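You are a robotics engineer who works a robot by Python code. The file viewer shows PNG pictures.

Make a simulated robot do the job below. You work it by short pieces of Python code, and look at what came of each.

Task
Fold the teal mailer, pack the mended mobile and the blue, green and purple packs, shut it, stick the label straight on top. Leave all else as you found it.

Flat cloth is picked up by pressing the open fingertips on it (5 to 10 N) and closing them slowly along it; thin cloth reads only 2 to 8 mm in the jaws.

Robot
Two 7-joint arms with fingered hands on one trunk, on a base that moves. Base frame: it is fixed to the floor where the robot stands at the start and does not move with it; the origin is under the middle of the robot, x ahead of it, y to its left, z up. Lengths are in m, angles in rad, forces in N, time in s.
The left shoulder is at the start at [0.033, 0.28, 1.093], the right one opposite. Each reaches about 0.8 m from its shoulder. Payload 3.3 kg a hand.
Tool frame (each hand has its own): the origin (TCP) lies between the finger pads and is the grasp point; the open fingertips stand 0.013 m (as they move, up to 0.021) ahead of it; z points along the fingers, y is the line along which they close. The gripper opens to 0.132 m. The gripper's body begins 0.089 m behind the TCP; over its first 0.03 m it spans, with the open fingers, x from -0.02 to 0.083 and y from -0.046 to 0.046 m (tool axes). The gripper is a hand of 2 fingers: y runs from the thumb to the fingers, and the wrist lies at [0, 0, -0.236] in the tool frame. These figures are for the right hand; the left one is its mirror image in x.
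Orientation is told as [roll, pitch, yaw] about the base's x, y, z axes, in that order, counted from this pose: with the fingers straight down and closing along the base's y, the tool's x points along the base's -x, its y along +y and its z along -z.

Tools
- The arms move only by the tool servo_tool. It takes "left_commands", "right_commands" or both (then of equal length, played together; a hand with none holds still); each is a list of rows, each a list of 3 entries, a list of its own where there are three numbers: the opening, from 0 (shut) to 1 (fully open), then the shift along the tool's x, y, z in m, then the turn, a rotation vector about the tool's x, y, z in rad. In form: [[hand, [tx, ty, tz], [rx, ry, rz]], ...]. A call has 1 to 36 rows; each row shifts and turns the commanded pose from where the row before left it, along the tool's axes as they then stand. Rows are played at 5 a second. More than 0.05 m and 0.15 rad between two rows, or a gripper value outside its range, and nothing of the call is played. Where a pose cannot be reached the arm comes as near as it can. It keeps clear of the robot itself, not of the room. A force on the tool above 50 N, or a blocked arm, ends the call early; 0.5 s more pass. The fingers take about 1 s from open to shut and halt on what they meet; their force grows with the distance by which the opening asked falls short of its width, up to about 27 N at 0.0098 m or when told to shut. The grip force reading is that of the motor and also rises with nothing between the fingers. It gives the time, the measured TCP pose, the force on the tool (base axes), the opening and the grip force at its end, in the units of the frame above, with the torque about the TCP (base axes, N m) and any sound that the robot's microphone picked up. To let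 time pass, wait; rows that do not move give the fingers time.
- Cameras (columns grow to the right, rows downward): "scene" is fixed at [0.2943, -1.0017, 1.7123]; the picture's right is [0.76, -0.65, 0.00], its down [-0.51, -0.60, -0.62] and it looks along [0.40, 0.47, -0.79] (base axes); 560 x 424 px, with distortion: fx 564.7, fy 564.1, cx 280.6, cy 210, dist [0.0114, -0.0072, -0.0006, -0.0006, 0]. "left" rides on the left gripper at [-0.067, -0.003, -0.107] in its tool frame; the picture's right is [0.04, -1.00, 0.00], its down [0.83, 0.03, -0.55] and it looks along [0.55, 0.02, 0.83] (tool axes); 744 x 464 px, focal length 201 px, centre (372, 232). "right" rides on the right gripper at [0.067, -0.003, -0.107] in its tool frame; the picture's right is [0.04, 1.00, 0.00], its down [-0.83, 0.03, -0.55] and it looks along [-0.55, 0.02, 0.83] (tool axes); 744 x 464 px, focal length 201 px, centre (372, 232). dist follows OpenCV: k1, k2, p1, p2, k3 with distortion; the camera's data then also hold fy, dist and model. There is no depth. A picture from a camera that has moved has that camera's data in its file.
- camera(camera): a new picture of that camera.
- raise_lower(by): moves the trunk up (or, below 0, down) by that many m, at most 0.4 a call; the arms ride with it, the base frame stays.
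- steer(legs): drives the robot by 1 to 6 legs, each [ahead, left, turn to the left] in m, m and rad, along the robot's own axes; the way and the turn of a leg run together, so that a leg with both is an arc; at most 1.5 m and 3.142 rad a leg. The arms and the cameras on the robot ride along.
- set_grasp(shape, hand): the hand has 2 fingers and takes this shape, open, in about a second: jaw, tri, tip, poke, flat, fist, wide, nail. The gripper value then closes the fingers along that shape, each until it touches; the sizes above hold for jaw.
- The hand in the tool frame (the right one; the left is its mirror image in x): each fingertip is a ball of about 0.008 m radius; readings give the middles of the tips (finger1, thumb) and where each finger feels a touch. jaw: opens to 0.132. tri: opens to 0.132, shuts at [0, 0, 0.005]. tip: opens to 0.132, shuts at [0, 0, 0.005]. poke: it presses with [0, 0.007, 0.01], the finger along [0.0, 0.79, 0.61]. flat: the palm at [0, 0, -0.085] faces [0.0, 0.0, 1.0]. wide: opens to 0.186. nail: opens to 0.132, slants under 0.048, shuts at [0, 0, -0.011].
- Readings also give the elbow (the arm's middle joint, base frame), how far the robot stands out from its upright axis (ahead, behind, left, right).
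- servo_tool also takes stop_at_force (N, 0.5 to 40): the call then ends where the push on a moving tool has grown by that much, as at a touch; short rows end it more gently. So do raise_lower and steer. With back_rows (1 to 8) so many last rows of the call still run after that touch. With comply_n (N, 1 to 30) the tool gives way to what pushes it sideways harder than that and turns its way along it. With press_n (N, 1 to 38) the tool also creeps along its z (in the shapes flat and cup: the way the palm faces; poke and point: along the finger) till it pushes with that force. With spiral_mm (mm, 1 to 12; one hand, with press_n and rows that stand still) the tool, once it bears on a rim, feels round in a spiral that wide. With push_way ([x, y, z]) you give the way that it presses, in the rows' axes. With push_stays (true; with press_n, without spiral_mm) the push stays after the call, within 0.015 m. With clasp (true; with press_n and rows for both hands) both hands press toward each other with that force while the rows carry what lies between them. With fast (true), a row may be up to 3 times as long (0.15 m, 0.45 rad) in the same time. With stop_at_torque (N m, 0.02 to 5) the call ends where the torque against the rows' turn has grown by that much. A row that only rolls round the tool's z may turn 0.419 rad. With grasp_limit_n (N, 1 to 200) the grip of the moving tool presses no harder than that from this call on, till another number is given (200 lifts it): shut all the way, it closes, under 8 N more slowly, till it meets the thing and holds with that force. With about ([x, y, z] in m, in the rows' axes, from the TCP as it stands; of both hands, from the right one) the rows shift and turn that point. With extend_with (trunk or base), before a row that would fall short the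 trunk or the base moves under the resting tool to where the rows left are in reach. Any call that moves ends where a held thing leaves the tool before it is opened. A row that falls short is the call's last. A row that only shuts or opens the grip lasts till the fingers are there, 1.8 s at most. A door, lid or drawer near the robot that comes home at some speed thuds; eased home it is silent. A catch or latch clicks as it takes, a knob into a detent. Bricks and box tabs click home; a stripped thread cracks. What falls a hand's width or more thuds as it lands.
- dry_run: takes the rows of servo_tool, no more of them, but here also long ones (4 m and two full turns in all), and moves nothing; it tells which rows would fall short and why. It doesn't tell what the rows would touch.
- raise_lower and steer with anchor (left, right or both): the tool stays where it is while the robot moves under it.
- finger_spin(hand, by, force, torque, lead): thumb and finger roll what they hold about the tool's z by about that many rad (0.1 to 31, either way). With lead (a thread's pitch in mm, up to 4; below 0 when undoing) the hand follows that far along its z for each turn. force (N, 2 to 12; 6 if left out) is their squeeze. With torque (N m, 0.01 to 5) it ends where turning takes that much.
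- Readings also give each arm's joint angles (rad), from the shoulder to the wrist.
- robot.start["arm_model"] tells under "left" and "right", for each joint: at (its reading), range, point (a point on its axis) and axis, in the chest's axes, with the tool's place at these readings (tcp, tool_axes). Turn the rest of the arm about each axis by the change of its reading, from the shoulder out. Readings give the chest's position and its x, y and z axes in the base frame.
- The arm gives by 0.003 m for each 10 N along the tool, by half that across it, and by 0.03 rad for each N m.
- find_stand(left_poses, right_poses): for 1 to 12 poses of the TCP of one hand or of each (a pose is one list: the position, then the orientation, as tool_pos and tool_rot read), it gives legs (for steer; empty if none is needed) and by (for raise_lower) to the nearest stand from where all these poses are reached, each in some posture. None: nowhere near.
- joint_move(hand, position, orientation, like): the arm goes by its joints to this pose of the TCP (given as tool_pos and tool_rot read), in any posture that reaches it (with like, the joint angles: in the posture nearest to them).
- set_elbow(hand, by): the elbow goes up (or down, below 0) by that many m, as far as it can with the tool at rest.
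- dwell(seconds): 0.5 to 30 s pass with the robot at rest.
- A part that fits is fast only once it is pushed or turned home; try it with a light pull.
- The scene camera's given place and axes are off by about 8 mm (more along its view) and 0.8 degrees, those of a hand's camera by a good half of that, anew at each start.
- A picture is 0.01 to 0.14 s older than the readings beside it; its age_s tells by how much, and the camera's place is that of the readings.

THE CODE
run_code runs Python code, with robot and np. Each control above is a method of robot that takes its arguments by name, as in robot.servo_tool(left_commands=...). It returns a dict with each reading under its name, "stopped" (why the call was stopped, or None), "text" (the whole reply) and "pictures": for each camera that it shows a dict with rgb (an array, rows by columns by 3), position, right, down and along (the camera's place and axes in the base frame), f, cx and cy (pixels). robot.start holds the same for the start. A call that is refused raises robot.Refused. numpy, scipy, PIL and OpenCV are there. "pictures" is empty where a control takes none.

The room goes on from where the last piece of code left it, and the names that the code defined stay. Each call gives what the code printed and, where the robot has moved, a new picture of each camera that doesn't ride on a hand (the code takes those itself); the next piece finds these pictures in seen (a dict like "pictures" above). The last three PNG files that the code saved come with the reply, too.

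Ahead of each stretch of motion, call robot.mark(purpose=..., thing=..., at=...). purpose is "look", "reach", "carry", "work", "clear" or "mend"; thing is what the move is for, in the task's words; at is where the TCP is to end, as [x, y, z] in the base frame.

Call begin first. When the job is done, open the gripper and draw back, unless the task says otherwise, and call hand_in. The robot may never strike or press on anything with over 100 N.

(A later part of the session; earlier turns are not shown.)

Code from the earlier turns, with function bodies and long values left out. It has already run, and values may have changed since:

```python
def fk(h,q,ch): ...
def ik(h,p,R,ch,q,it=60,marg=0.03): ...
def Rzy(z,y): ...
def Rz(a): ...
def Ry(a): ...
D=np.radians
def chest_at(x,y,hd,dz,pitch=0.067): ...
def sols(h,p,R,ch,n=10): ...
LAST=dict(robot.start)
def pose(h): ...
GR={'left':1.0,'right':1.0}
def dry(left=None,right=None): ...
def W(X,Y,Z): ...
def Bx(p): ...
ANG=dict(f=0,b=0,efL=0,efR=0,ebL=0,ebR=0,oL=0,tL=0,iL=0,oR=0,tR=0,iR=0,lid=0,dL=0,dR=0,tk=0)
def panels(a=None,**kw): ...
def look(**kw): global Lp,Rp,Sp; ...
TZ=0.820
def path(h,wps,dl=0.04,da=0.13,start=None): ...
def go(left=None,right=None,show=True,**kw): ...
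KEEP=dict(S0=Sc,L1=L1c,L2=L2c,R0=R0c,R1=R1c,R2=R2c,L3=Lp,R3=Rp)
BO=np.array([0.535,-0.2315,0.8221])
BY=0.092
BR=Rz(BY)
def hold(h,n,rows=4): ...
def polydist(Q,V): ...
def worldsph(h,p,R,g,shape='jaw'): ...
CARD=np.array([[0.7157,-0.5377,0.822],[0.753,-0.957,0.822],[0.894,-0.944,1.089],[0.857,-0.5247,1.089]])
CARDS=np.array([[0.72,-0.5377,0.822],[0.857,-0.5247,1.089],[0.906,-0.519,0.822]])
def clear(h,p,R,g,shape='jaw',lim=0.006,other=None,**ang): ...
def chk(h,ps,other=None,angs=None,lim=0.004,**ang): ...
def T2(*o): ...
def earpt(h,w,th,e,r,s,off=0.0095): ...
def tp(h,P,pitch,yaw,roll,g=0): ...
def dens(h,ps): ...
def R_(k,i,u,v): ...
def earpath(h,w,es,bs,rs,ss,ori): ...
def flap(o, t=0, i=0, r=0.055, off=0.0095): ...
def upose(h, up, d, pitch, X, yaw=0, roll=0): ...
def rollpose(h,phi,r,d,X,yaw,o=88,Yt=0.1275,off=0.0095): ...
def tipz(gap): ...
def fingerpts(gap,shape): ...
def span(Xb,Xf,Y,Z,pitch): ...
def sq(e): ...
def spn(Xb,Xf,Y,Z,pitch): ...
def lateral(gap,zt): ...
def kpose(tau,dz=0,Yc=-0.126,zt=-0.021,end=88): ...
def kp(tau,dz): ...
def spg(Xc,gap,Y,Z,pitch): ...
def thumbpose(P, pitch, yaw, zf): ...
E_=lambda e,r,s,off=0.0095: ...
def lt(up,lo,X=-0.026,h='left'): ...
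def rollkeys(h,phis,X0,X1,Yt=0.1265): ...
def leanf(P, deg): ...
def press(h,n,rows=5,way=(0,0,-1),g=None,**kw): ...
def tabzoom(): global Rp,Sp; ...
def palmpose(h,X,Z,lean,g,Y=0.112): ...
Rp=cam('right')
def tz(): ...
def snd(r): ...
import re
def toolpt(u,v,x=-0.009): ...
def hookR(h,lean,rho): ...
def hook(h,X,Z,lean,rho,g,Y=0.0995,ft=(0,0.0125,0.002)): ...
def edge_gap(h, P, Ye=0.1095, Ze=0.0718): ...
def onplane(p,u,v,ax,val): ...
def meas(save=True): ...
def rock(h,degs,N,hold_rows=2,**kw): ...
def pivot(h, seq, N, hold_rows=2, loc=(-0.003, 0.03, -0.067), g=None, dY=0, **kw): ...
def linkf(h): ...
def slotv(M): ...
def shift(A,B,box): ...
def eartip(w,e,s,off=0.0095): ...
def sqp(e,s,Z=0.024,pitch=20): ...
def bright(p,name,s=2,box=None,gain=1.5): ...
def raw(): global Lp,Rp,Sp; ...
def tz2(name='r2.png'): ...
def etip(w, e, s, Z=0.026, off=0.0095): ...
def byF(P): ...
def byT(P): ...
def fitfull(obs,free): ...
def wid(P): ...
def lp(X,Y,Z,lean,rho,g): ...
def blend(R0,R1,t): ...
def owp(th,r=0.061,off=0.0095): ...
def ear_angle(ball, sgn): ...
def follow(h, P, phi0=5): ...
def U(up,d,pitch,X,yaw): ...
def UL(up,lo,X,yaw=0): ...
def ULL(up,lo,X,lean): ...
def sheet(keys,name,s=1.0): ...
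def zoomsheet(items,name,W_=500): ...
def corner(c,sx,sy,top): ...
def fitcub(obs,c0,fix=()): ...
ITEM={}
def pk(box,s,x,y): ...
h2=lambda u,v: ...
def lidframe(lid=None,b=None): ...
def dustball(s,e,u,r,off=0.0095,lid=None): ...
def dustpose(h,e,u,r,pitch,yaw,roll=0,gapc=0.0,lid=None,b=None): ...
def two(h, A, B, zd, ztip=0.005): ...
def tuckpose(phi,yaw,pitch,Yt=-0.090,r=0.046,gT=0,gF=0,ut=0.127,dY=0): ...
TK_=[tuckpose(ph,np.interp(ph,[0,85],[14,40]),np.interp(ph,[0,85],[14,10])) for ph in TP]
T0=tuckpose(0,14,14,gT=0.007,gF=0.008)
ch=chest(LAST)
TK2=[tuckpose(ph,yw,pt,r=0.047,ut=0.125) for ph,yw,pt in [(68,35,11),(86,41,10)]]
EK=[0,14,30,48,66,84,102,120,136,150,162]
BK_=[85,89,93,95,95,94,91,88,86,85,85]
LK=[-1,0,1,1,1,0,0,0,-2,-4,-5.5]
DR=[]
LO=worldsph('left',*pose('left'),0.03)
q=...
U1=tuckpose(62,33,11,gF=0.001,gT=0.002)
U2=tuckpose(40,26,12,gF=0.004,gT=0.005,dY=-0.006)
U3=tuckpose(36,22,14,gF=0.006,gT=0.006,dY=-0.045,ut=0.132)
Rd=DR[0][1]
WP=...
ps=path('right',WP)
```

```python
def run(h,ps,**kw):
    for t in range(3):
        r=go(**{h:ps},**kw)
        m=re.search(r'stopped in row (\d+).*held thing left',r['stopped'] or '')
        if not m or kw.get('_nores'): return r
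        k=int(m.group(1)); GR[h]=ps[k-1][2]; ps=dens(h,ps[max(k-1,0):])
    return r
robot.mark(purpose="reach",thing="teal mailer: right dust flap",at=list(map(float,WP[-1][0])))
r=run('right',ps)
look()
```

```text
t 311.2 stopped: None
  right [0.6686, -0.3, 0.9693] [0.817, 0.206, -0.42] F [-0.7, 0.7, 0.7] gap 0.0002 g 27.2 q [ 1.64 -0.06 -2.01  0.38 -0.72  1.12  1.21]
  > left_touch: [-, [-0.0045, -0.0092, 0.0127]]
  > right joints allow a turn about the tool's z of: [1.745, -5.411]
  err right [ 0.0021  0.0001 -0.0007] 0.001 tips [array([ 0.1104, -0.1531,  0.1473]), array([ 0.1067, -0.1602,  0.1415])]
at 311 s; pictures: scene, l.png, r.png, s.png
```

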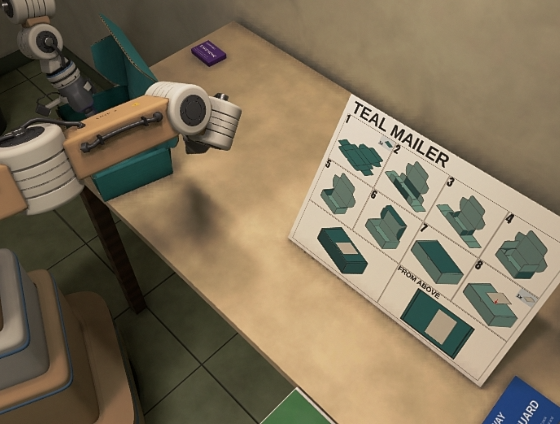

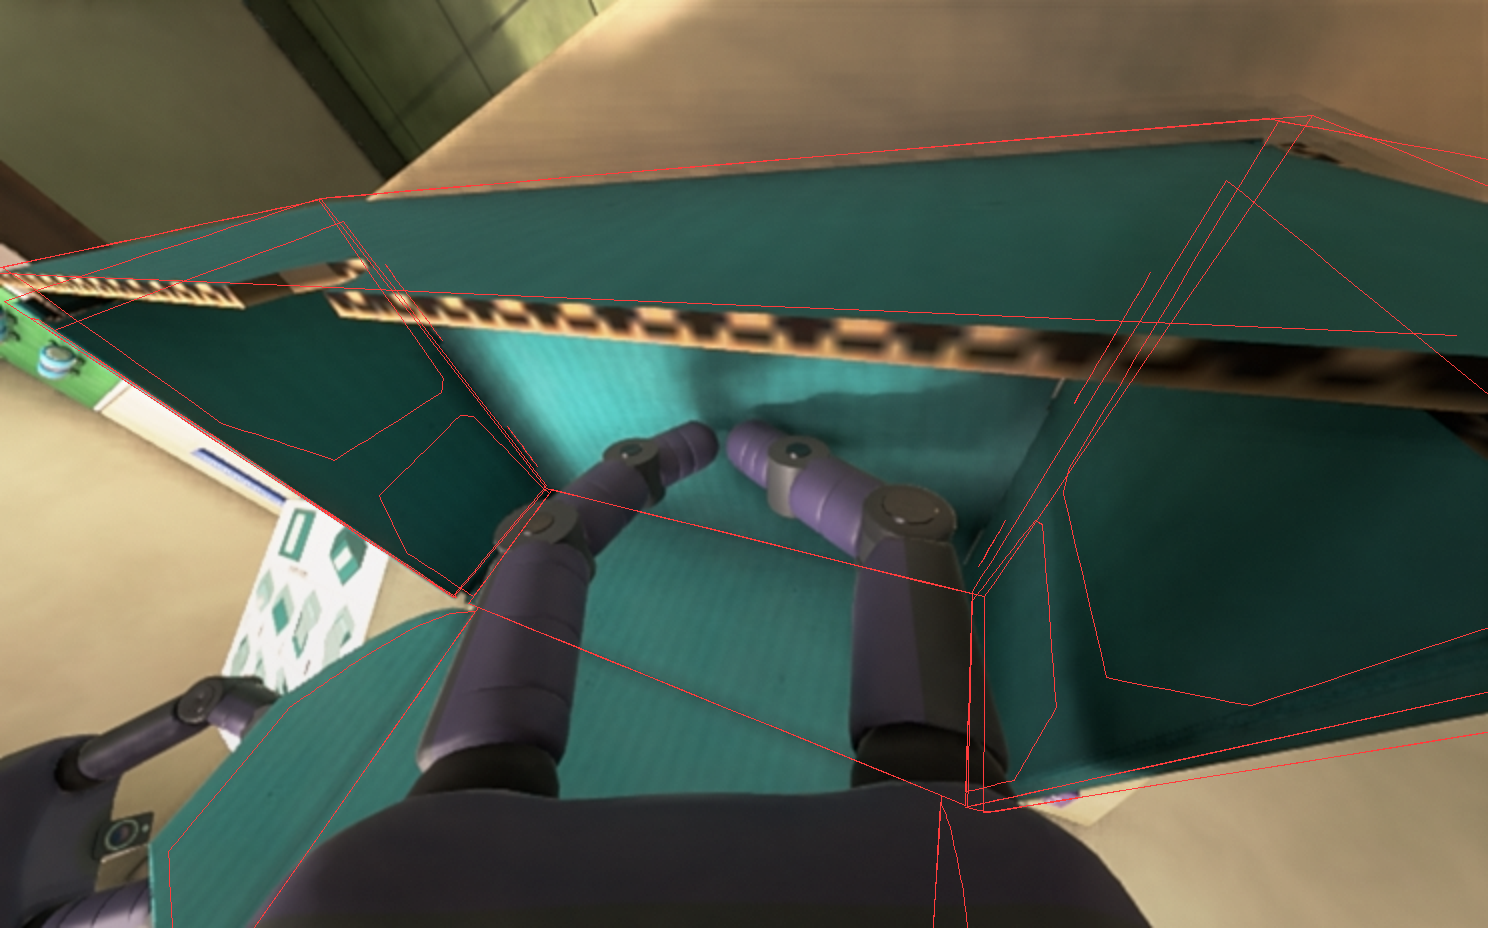

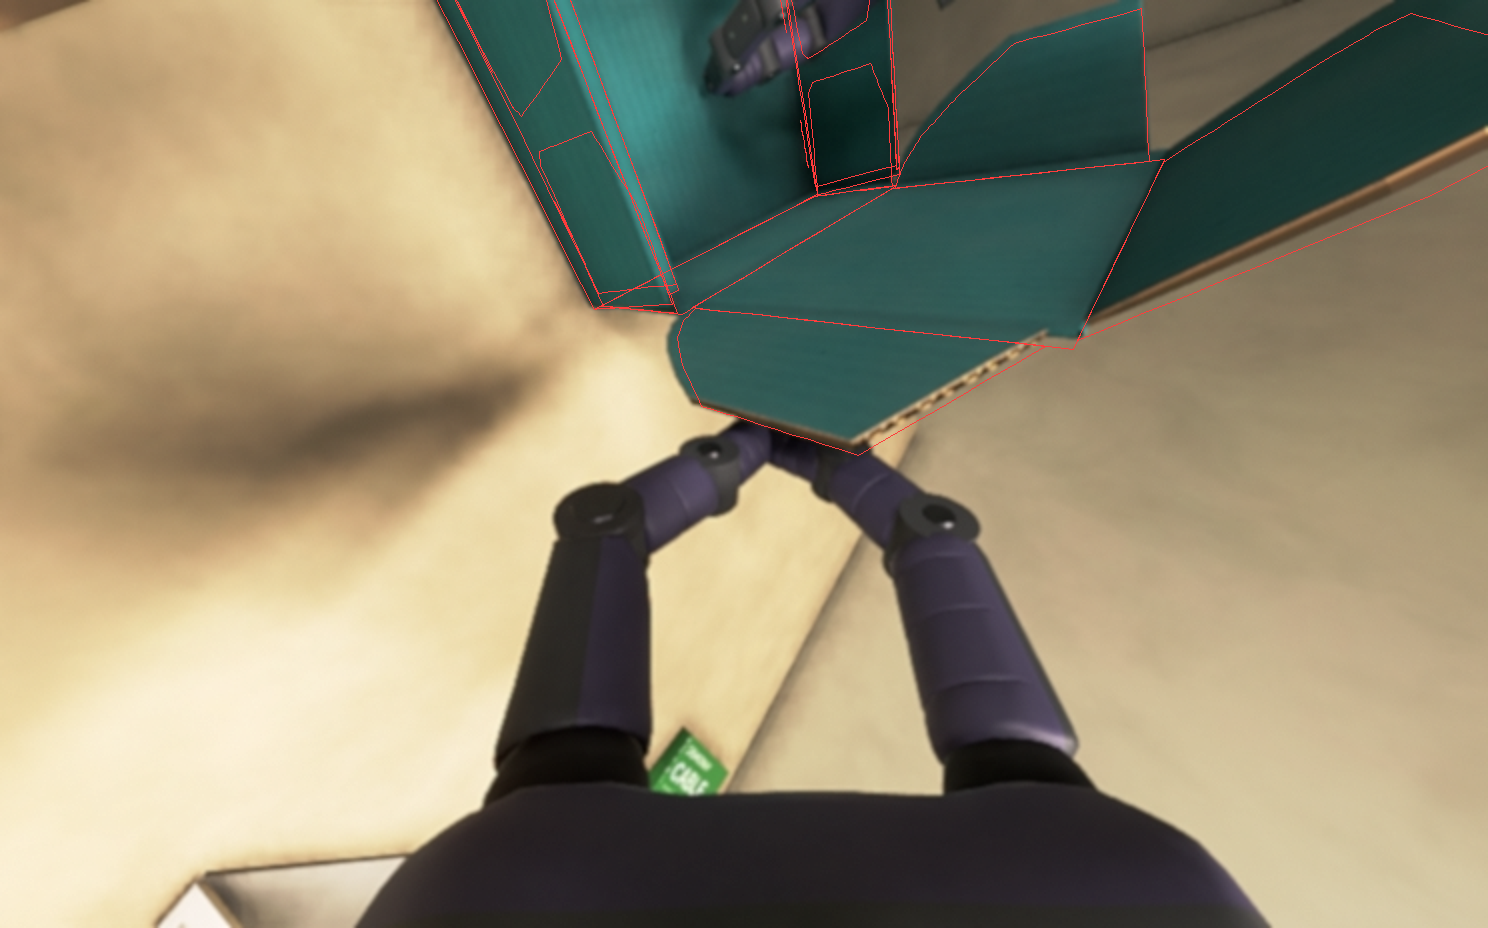

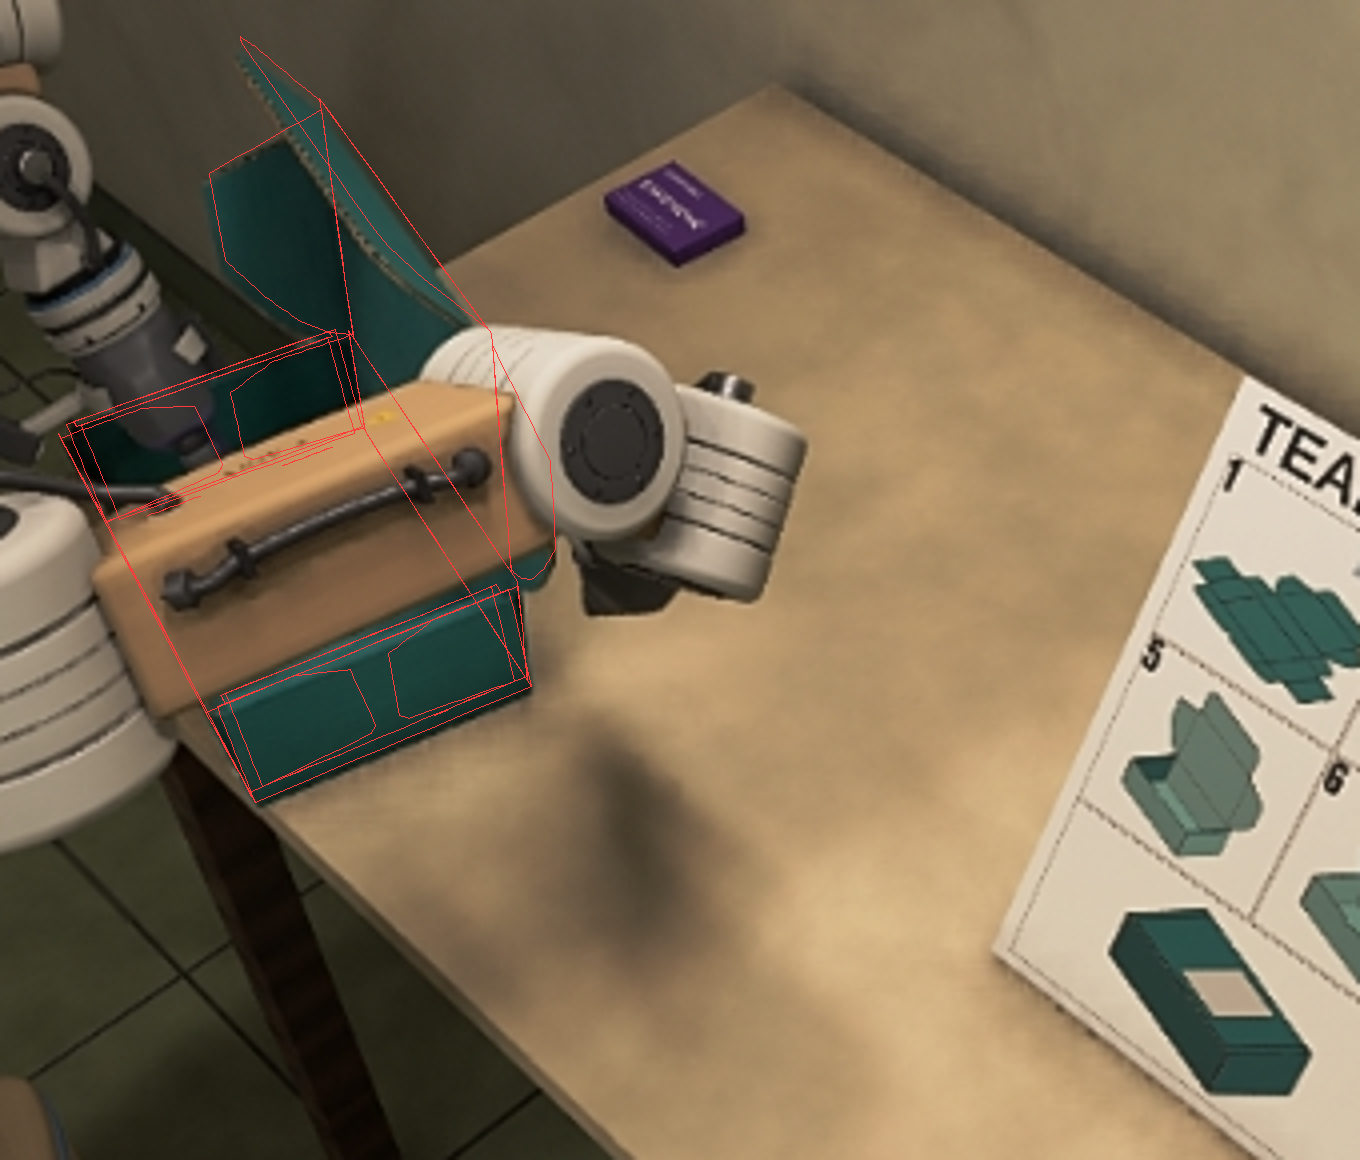

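```python
ANG.update(tk=44)
robot.mark(purpose="work",thing="teal mailer: right dust flap",at=list(map(float,DR[-1][0])))
r=go(right=path('right',[P+(2,) for P in DR[1:5]]))
print(r['left_force'])
look(dR=66,b=95,lid=1)
```

```text
t 313.2 stopped: None
  right [0.5824, -0.2689, 0.9669] [0.834, 0.084, -0.588] F [1.2, -2.7, 1.0] gap 0.0002 g 27.4 q [ 1.31  0.44 -1.16  1.61 -1.05 -0.02  1.36]
  > left_touch: [-, [-0.0053, -0.009, 0.0128]]
  > right joints allow a turn about the tool's z of: [1.745, -4.887]
  err right [ 0.    -0.003  0.   ] 0.007 tips [array([ 0.0213, -0.1365,  0.1451]), array([ 0.0174, -0.1418,  0.1396])]
[-0.9, -2.5, 17.4]
at 313 s; pictures: scene, l.png, r.png, s.png
```

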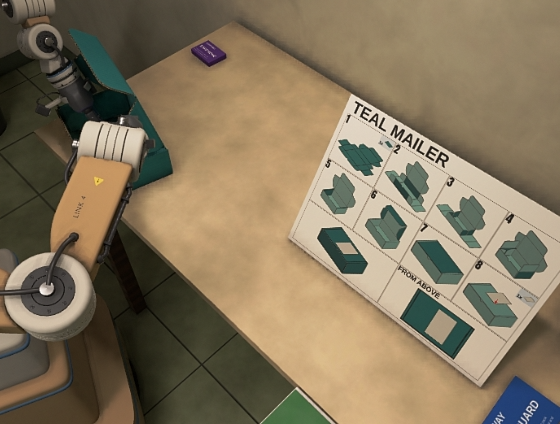

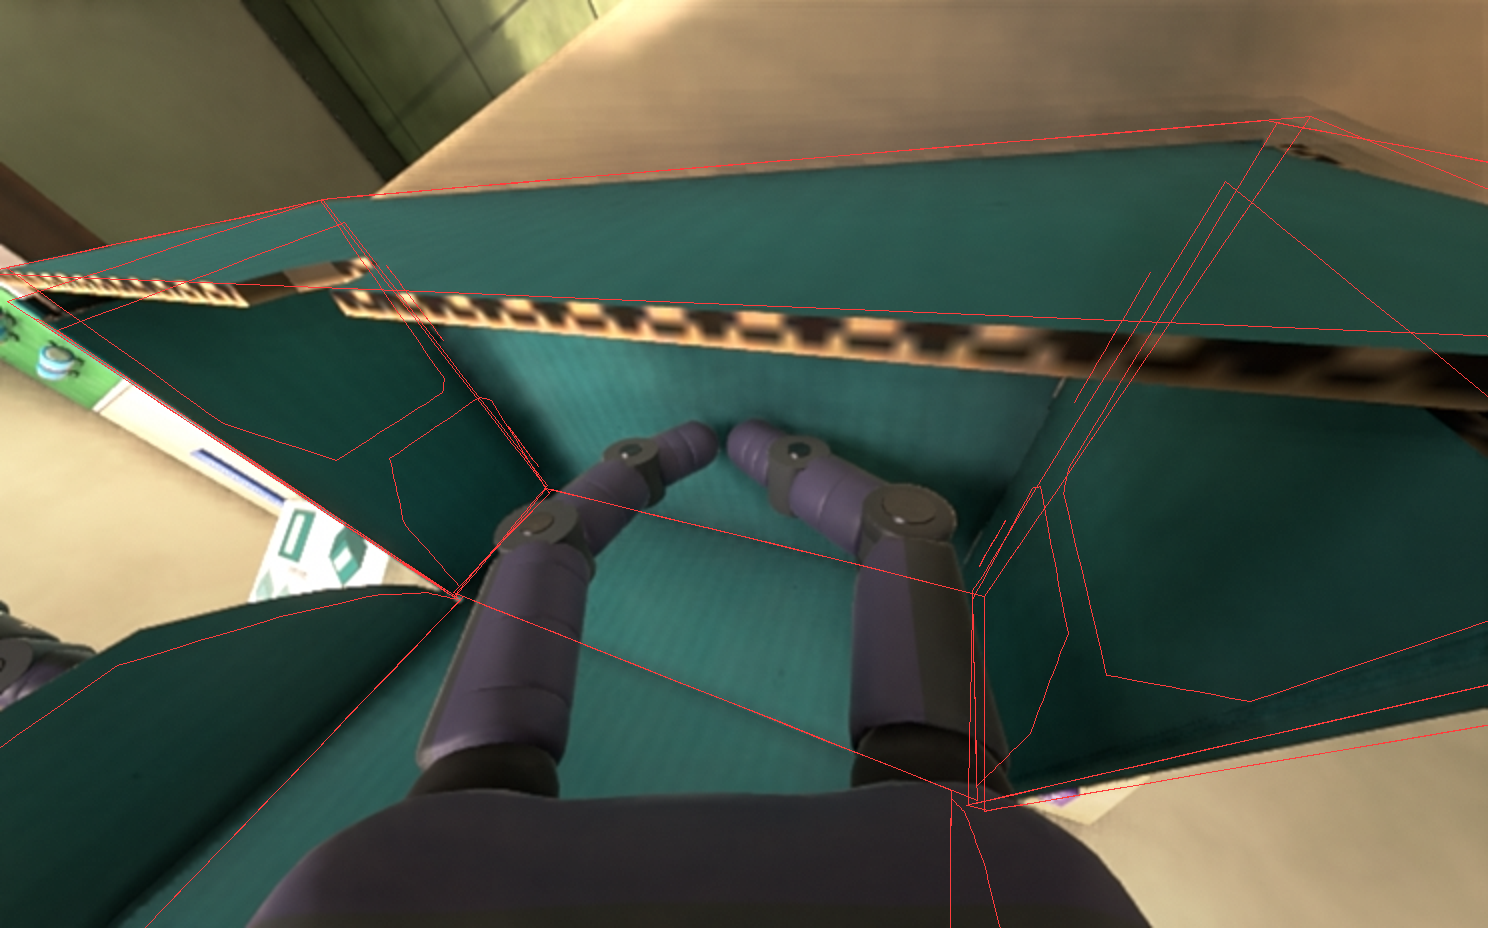

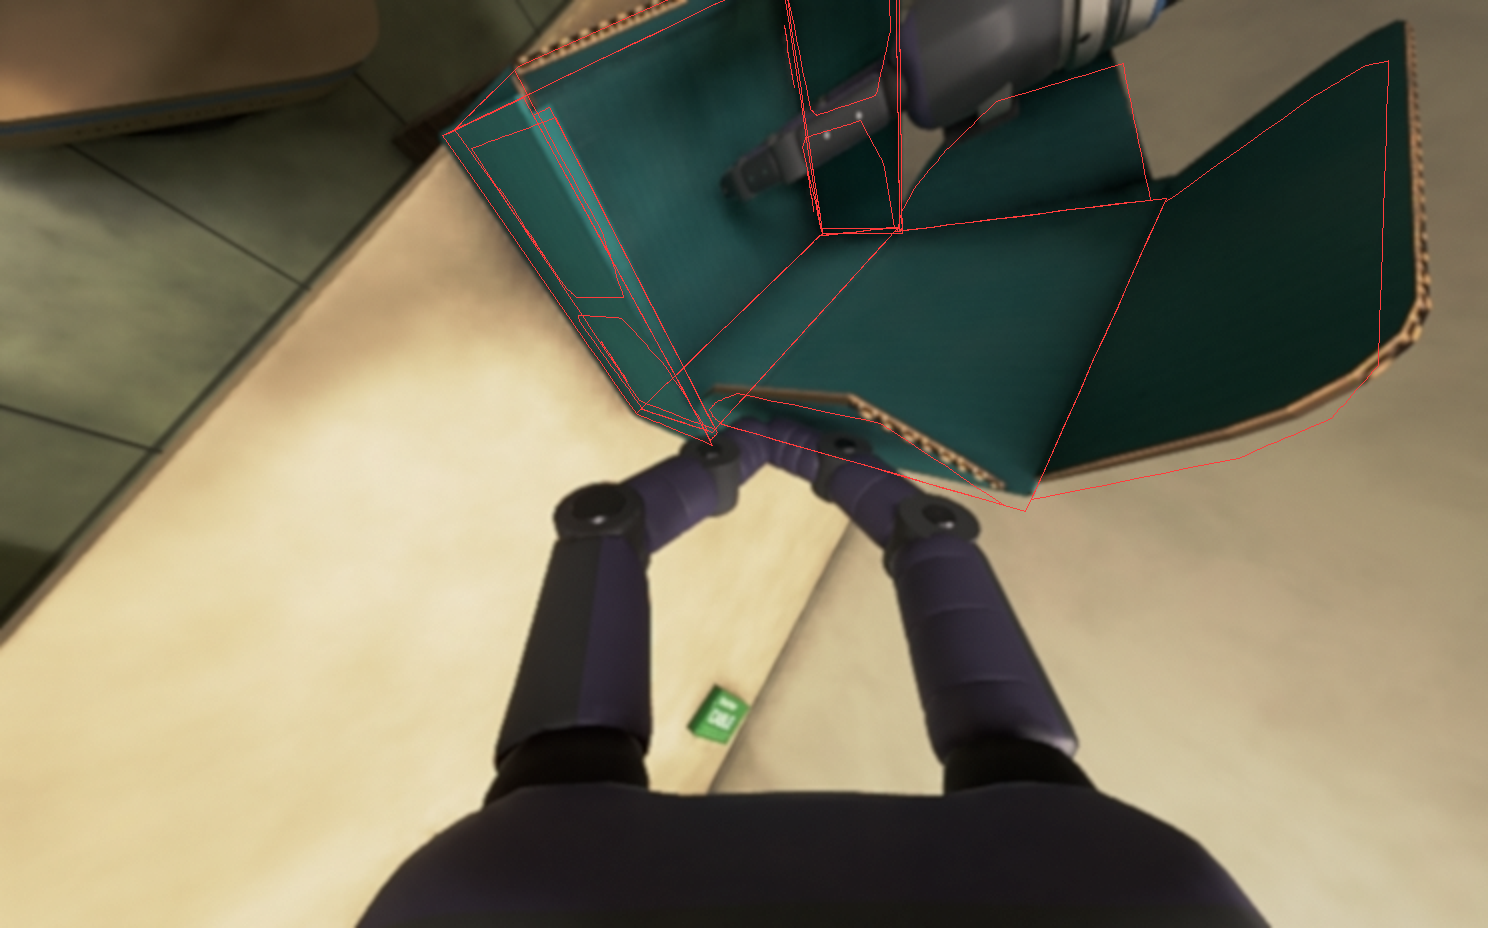

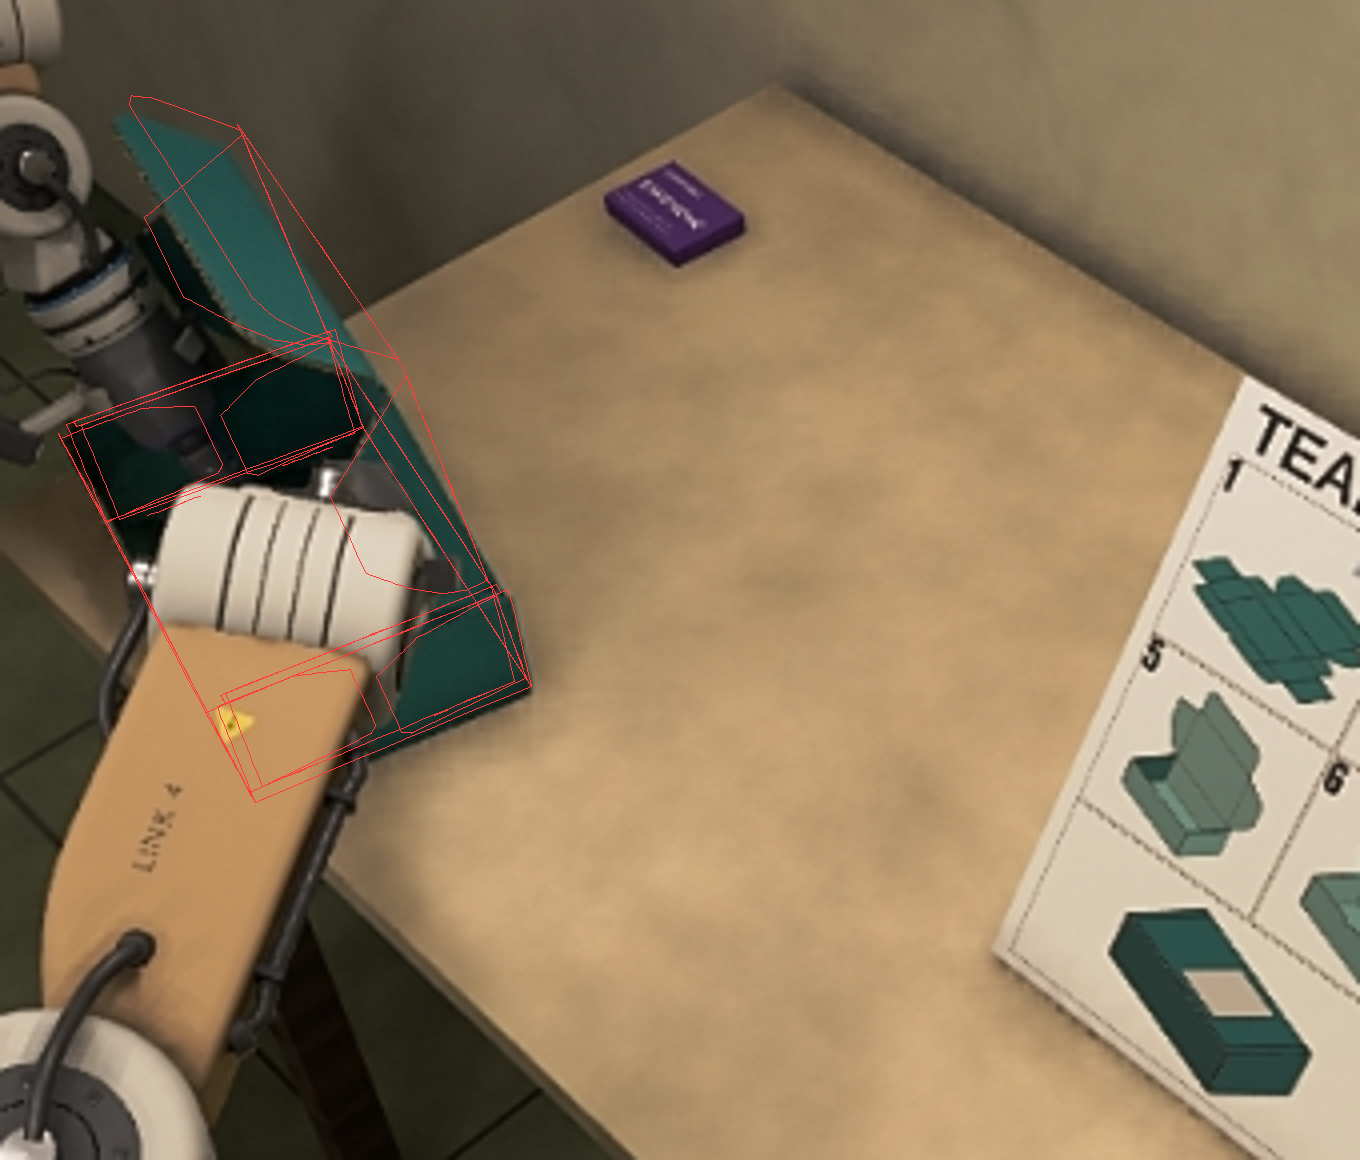

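```python
ps=path('right',[P+(2,) for P in DR[5:9]]); dry(right=ps)
r=go(right=ps)
r=go(right=path('right',[P+(1,) for P in DR[9:]]),stop_at_force=4)
look(dR=160,b=85,lid=-5.5)
```

```text
DRY 8 every row is in reach
right fingertips at the last pose, as now bent (base frame): [[0.621, -0.206, 0.976], [0.615, -0.211, 0.97]]
t 315.3 stopped: None
  right [0.6133, -0.2116, 0.9767] [0.842, 0.008, -0.903] F [-1.1, -2.4, 0.4] gap 0.0002 g 27.1 q [ 1.32  0.22 -1.2   1.68 -1.04 -0.51  1.72]
  > left_touch: [-, [-0.0046, -0.0102, 0.0128]]
  > right_touch: [[-0.0023, 0.0285, -0.0012], -]
  > right joints allow a turn about the tool's z of: [1.571, -5.411]
  err right [-0.0018 -0.0009  0.0007] 0.006 tips [array([ 0.0443, -0.0762,  0.155 ]), array([ 0.0393, -0.0803,  0.1494])]
t 317.7 stopped: None
  right [0.6426, -0.1974, 0.9747] [0.836, 0.001, -1.033] F [-1.1, -0.2, -0.1] gap 0.0002 g 27.5 q [ 1.35  0.09 -1.23  1.54 -1.03 -0.62  1.79]
  > left_touch: [-, [-0.0046, -0.0096, 0.0127]]
  > right joints allow a turn about the tool's z of: [1.745, -5.061]
  err right [ 0.0006  0.0003 -0.0006] 0.002 tips [array([ 0.0715, -0.0582,  0.1529]), array([ 0.0661, -0.0616,  0.1474])]
at 318 s; pictures: scene, l.png, r.png, s.png
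```

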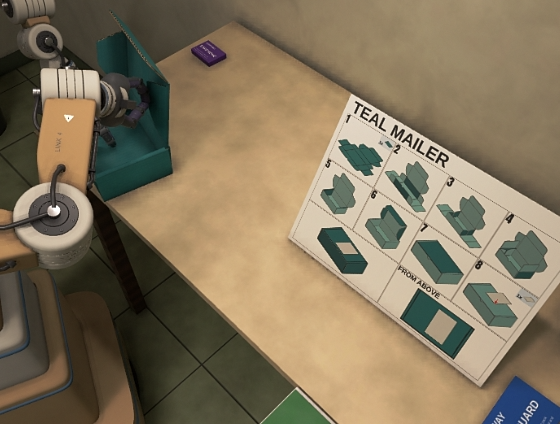

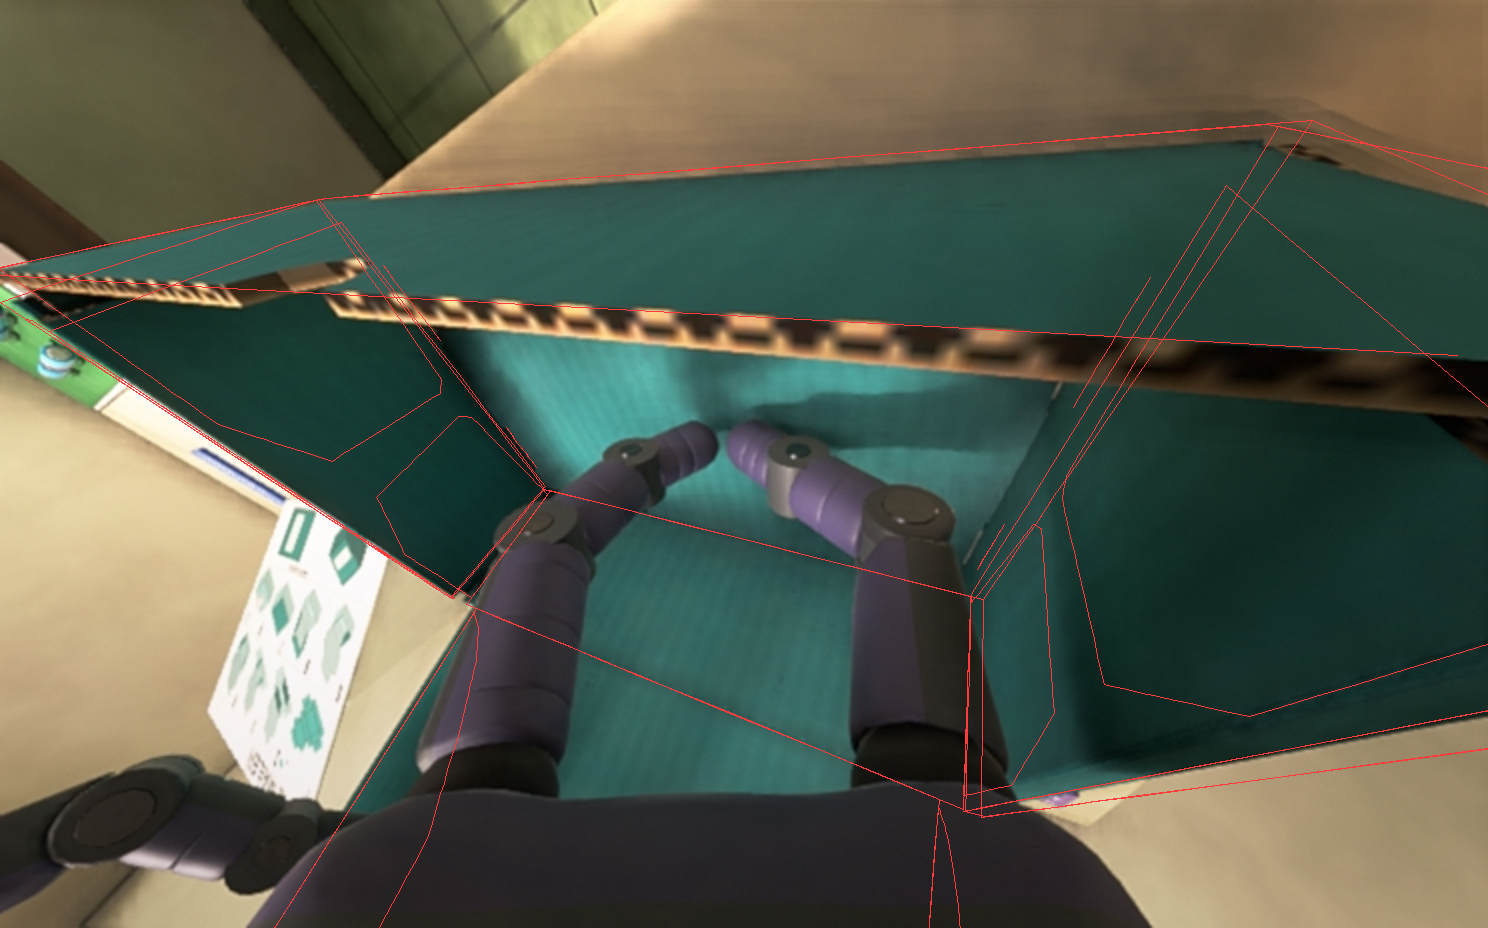

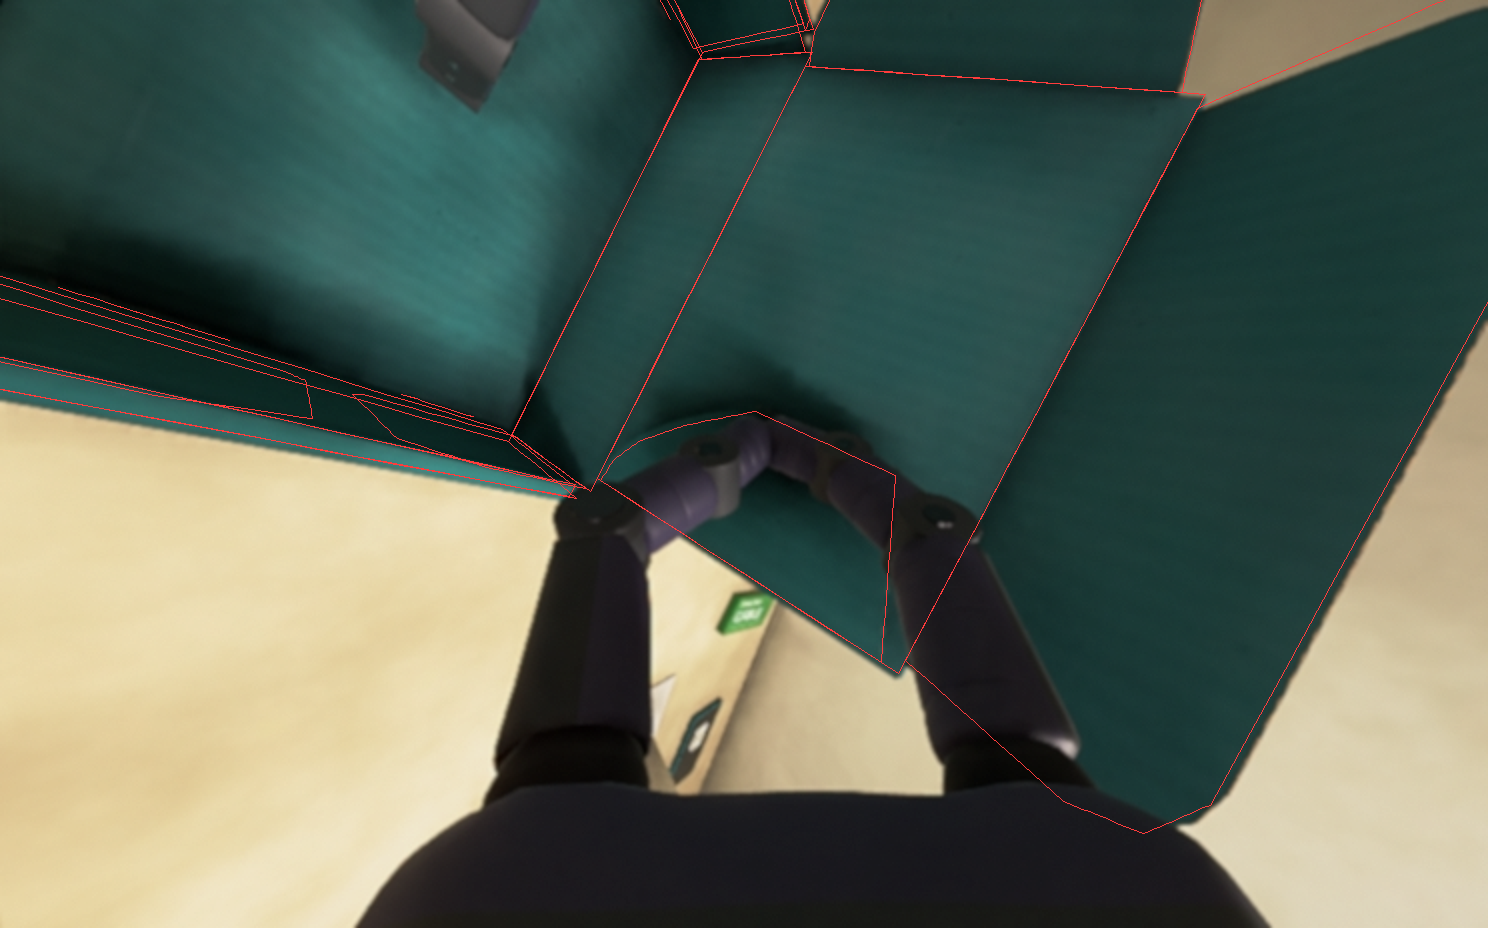

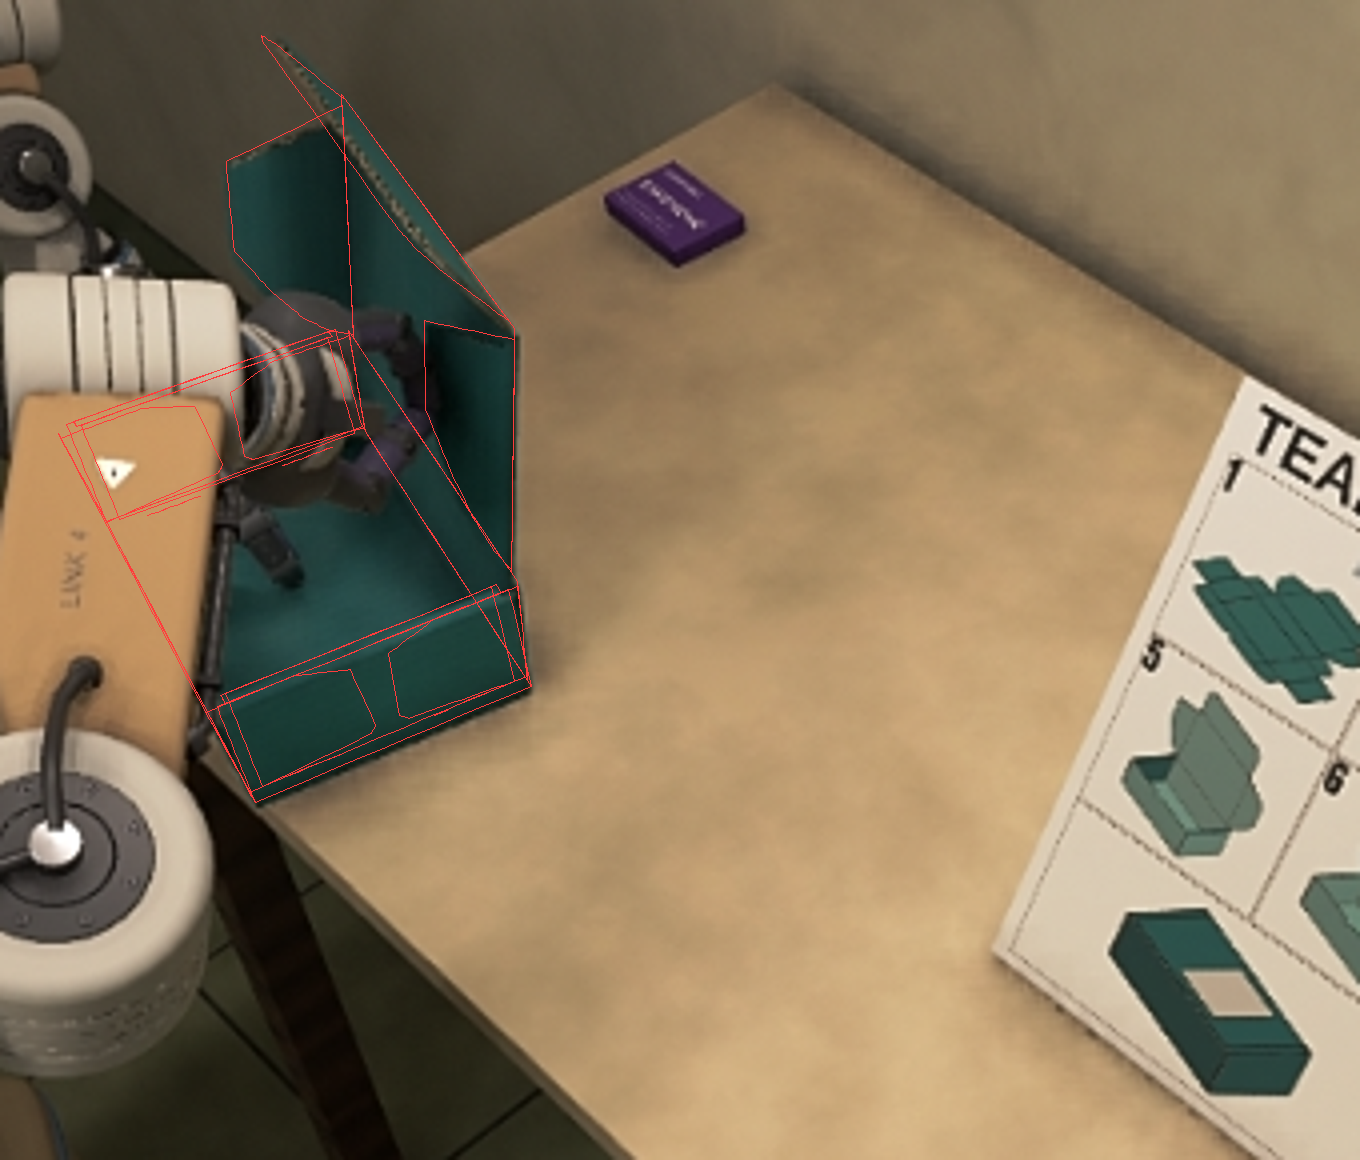

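```python
KEEP['R6']=Rp
ANG.update(dR=88,lid=-1,b=85,tk=44)
def armsph(h,q,ch):
    p,R,pts,ax=fk(h,q,ch); S=[]
    for a,b,r_,n in [(1,2,0.062,2),(2,3,0.058,5),(3,4,0.052,5),(4,5,0.055,2),(5,6,0.052,2)]:
        for t in np.linspace(0,1,n+1): S.append(np.r_[pts[a]*(1-t)+pts[b]*t,r_])
    for i,l,r_ in [(3,0.04,0.05),(4,0.025,0.048),(5,0.02,0.048)]:
        for s in (-1,1): S.append(np.r_[pts[i]+s*l*ax[i],r_])
    return np.array(S),pts
CARDR=np.array([[0.757,-0.957,0.822],[0.894,-0.944,1.089],[0.943,-0.939,0.822]])
CARDB=np.array([[0.857,-0.5247,1.089],[0.894,-0.944,1.089],[0.943,-0.939,0.822],[0.906,-0.519,0.822]])
def envd(Q,rad,box=True,**ang):
    d={}
    d['card']=(np.minimum.reduce([polydist(Q,V) for V in (CARD,CARDS,CARDR,CARDB)])-rad).min()
    d['wall']=((1.075-0.0785*(Q[:,1]-0.09)-Q[:,0])-rad).min()
    ex=np.maximum(0,np.maximum(0.48-0.0785*Q[:,1]-Q[:,0],Q[:,1]-0.0485-0.0785*(Q[:,0]-0.476)))
    d['table']=(np.hypot(ex,np.maximum(0,Q[:,2]-TZ))-rad).min()
    if box:
        Qb=(Q-BO)@BR; P_=panels(**ang); d['box']=min((polydist(Qb,P_[k])-rad).min() for k in ('f','b','oL','oR','lid','dL','dR','tk'))
    return d
def vert(p,yaw,tilt=0):
    # fingers down, closing axis y along yaw; tilt about y
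    y=np.array([np.cos(yaw),np.sin(yaw),0]); R=Rzy(np.array([0,0,-1.]),y); return np.array(p,float),R@Ry(D(tilt))
def bodyclear(x,y,hd):
    R=Rz(hd)[:2,:2]; c=np.array([x,y])
    def rb(P,hx0,hx1,hy,rr):
        d=R.T@(np.array(P)-c); cx=(hx0+hx1)/2; e=np.abs([d[0]-cx,d[1]])-np.array([(hx1-hx0)/2-rr,hy-rr]); return np.linalg.norm(np.maximum(e,0))+min(e.max(),0)-rr
    legs=min(rb((0.533,0.012),-0.28,0.26,0.255,0.08),rb((0.496,-0.817),-0.28,0.26,0.255,0.08))-0.032
    edge=min(rb((0.48-0.0785*yy,yy),-0.115,0.115,0.11,0.025) for yy in np.arange(-0.76,0.05,0.01))
    apron=min(rb((0.505-0.0785*yy,yy),-0.15,0.15,0.145,0.025) for yy in np.arange(-0.76,0.05,0.01))
    bench=min(rb((xx,-0.763-0.093*(0.537-xx)),-0.15,0.15,0.145,0.025) for xx in np.arange(0,0.54,0.02))
    return np.round([legs,edge,apron,bench],3)
def family(h,P,ch,n=14):
    S=sols(h,P[0],P[1],ch,n); out=[]
    for q in S:
        A,pts=armsph(h,q,ch); out.append((q,pts[3],envd(A[:,:3],A[:,3])))
    return out
m=ITEM['mobile']; gI=ITEM['green']; pu=ITEM['purple']; bl=ITEM['blue']
import time; t0=time.time()
for st in [(0.335,-0.36,D(60),0.1),(0.345,-0.36,D(75),0.1),(0.345,-0.40,D(75),0.15),(0.36,-0.38,D(90),0.1)]:
    ch_=chest_at(*st,pitch=0.03); print(st,bodyclear(*st[:3]))
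    for nm,P in [('mobile+',vert((m[0],m[1],0.834),m[2])),('mobile-',vert((m[0],m[1],0.834),m[2]+np.pi)),('box+',vert(W(0,0,0.012),BY)),('box-',vert(W(0,0,0.012),BY+np.pi))]:
        F=family('right',P,ch_,6)
        print('  ',nm,len(F))
        for q,el,d in F[:3]: print('      ',np.round(q,2),np.round(el,2),{k:round(float(v),3) for k,v in d.items() if v<0.1})
print(time.time()-t0)
```

```text
(0.335, -0.36, np.float64(1.0471975511965976), 0.1) [0.113 0.027 0.003 0.224]
   mobile+ 10
       [ 0.58  1.8  -1.54  1.03 -0.74  0.63  2.12] [ 0.83 -0.63  1.23] {'card': 0.052, 'wall': 0.044}
       [ 1.84  1.28  1.97  0.85  1.12  0.46 -2.75] [ 0.87 -0.56  1.2 ] {'card': 0.03, 'wall': 0.055}
       [2.84 1.26 1.79 1.14 0.15 0.72 2.78] [ 0.85 -0.59  1.25] {'card': 0.049, 'wall': 0.054}
   mobile- 9
       [ 0.53  1.8  -1.53  1.04 -0.71  0.64 -0.99] [ 0.83 -0.63  1.23] {'card': 0.052, 'wall': 0.045}
       [-0.46  1.88 -1.33  1.12  0.33  0.71 -0.24] [ 0.86 -0.58  1.25] {'card': 0.046, 'wall': 0.055}
       [-0.57  1.88 -1.31  1.1   0.46  0.69 -0.14] [ 0.86 -0.58  1.24] {'card': 0.045, 'wall': 0.055}
   box+ 2
       [ 1.75  0.1  -2.01  1.84 -1.12  0.03 -1.79] [ 0.74 -0.22  1.23] {'box': -0.007}
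       [ 1.98 -0.05 -2.35  1.89 -0.71  0.15 -1.65] [ 0.7  -0.22  1.28] {'box': -0.008}
   box- 4
       [ 1.7   0.12 -1.94  1.83 -1.19  0.    1.33] [ 0.75 -0.22  1.21] {'box': -0.007}
       [ 1.63  0.14 -1.86  1.82 -1.29 -0.03  1.3 ] [ 0.75 -0.23  1.2 ] {'box': -0.007}
       [ 1.59  0.15 -1.79  1.81 -1.35 -0.06  1.28] [ 0.75 -0.23  1.19] {'box': -0.007}
(0.345, -0.36, np.float64(1.3089969389957472), 0.1) [0.109 0.028 0.008 0.235]
   mobile+ 7
       [ 1.12  2.07 -2.38  1.01 -0.46  0.74  2.18] [ 0.85 -0.59  1.23] {'card': 0.054, 'wall': 0.045}
       [-0.33  0.75  2.05  1.06  0.06 -1.88 -0.67] [ 0.81 -0.54  1.02] {'card': -0.05, 'wall': 0.048}
       [ 2.79  2.39 -1.18  1.04  0.34 -1.88 -0.87] [ 0.81 -0.54  1.02] {'card': -0.05, 'wall': 0.046}
   mobile- 10
       [ 1.09  2.07 -2.39  1.03 -0.39  0.75 -0.92] [ 0.85 -0.58  1.24] {'card': 0.054, 'wall': 0.045}
       [-0.42  0.87  1.83  0.79  1.01 -1.86  1.71] [ 0.83 -0.54  1.05] {'card': -0.056, 'wall': 0.042}
       [ 1.06  2.06 -2.42  1.04 -0.33  0.76 -0.87] [ 0.85 -0.58  1.24] {'card': 0.054, 'wall': 0.046}
   box+ 4
       [ 1.69  0.37 -1.95  2.16 -1.23 -0.12 -1.49] [ 0.77 -0.15  1.21] {'box': -0.008}
       [ 1.54  0.41 -1.76  2.15 -1.42 -0.16 -1.51] [ 0.78 -0.16  1.17] {'box': -0.008}
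       [ 1.53  0.41 -1.75  2.15 -1.43 -0.16 -1.51] [ 0.78 -0.16  1.17] {'box': -0.008}
   box- 4
       [ 1.7   0.36 -1.98  2.16 -1.21 -0.12  1.66] [ 0.77 -0.15  1.21] {'box': -0.008}
       [ 1.66  0.38 -1.92  2.16 -1.26 -0.13  1.65] [ 0.77 -0.15  1.2 ] {'box': -0.008}
       [ 1.58  0.4  -1.8   2.15 -1.38 -0.15  1.63] [ 0.78 -0.16  1.18] {'box': -0.008}
(0.345, -0.4, np.float64(1.3089969389957472), 0.15) [0.07  0.031 0.011 0.196]
   mobile+ 11
       [-0.26  0.73  2.21  0.94 -0.88 -1.78  0.14] [ 0.81 -0.57  1.06] {'card': -0.049, 'wall': 0.055}
       [-0.24  0.73  1.73  0.97  0.82 -1.79 -1.19] [ 0.81 -0.55  1.05] {'card': -0.044, 'wall': 0.043}
       [-0.21  0.65  1.87  1.1   0.22 -1.8  -0.72] [ 0.8  -0.55  1.04] {'card': -0.05, 'wall': 0.048}
   mobile- 10
       [ 1.76  2.11 -2.2   0.78 -1.16  0.28 -1.52] [ 0.84 -0.63  1.21] {'card': 0.043, 'wall': 0.042}
       [-0.5   0.83  2.24  0.63 -1.31 -1.58 -2.54] [ 0.82 -0.6   1.1 ] {'card': -0.044, 'wall': 0.052}
       [-1.08  1.    1.27  0.49 -1.4  -0.19 -1.9 ] [ 0.84 -0.62  1.18] {'card': 0.007, 'wall': 0.044}
   box+ 4
       [ 1.6   0.3  -2.05  1.87 -1.11 -0.14 -1.7 ] [ 0.75 -0.18  1.23] {'box': -0.008}
       [ 1.36  0.37 -1.7   1.83 -1.42 -0.27 -1.79] [ 0.77 -0.2   1.18] {'box': -0.007}
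       [ 1.35  0.37 -1.69  1.83 -1.43 -0.27 -1.79] [ 0.77 -0.2   1.17] {'box': -0.007}
   box- 6
       [ 1.53  0.33 -1.95  1.86 -1.2  -0.17  1.41] [ 0.76 -0.19  1.22] {'box': -0.008}
       [ 1.46  0.35 -1.85  1.85 -1.29 -0.21  1.38] [ 0.77 -0.19  1.2 ] {'box': -0.008}
       [ 1.44  0.35 -1.81  1.84 -1.32 -0.22  1.38] [ 0.77 -0.19  1.19] {'box': -0.008}
(0.36, -0.38, np.float64(1.5707963267948966), 0.1) [0.1   0.033 0.02  0.237]
   mobile+ 3
       [-0.68  0.64  2.5   0.87  0.1  -1.79 -0.81] [ 0.83 -0.51  1.04] {'card': -0.042, 'wall': 0.047}
       [-0.68  0.64  2.52  0.88  0.05 -1.79 -0.77] [ 0.82 -0.51  1.04] {'card': -0.042, 'wall': 0.047}
       [-0.68  0.64  2.54  0.88 -0.01 -1.79 -0.72] [ 0.82 -0.51  1.04] {'card': -0.042, 'wall': 0.048}
   mobile- 5
       [1.67 2.31 2.51 0.34 1.03 0.89 0.2 ] [ 0.84 -0.55  1.16] {'card': -0.003, 'wall': 0.055}
       [-0.68  0.64  2.52  0.88  0.04 -1.79  2.38] [ 0.82 -0.51  1.04] {'card': -0.042, 'wall': 0.047}
       [-0.83  0.81  2.53  0.5   0.95 -1.62  1.58] [ 0.86 -0.51  1.09] {'card': -0.039, 'wall': 0.042}
   box+ 3
       [ 1.62  0.58 -1.91  2.38 -1.33 -0.21 -1.22] [ 0.78 -0.09  1.19] {'box': -0.007}
       [ 1.58  0.59 -1.85  2.38 -1.38 -0.22 -1.22] [ 0.78 -0.09  1.18] {'box': -0.007}
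       [ 1.54  0.6  -1.8   2.37 -1.42 -0.22 -1.22] [ 0.78 -0.09  1.17] {'box': -0.007}
   box- 3
       [ 1.69  0.56 -2.    2.38 -1.24 -0.21  1.93] [ 0.77 -0.09  1.21] {'box': -0.007}
       [ 1.57  0.59 -1.84  2.38 -1.38 -0.22  1.92] [ 0.78 -0.09  1.18] {'box': -0.007}
       [ 1.57  0.6  -1.84  2.38 -1.39 -0.22  1.92] [ 0.78 -0.09  1.18] {'box': -0.007}
5.670151948928833
at 318 s; pictures: none, as the robot has not moved
```

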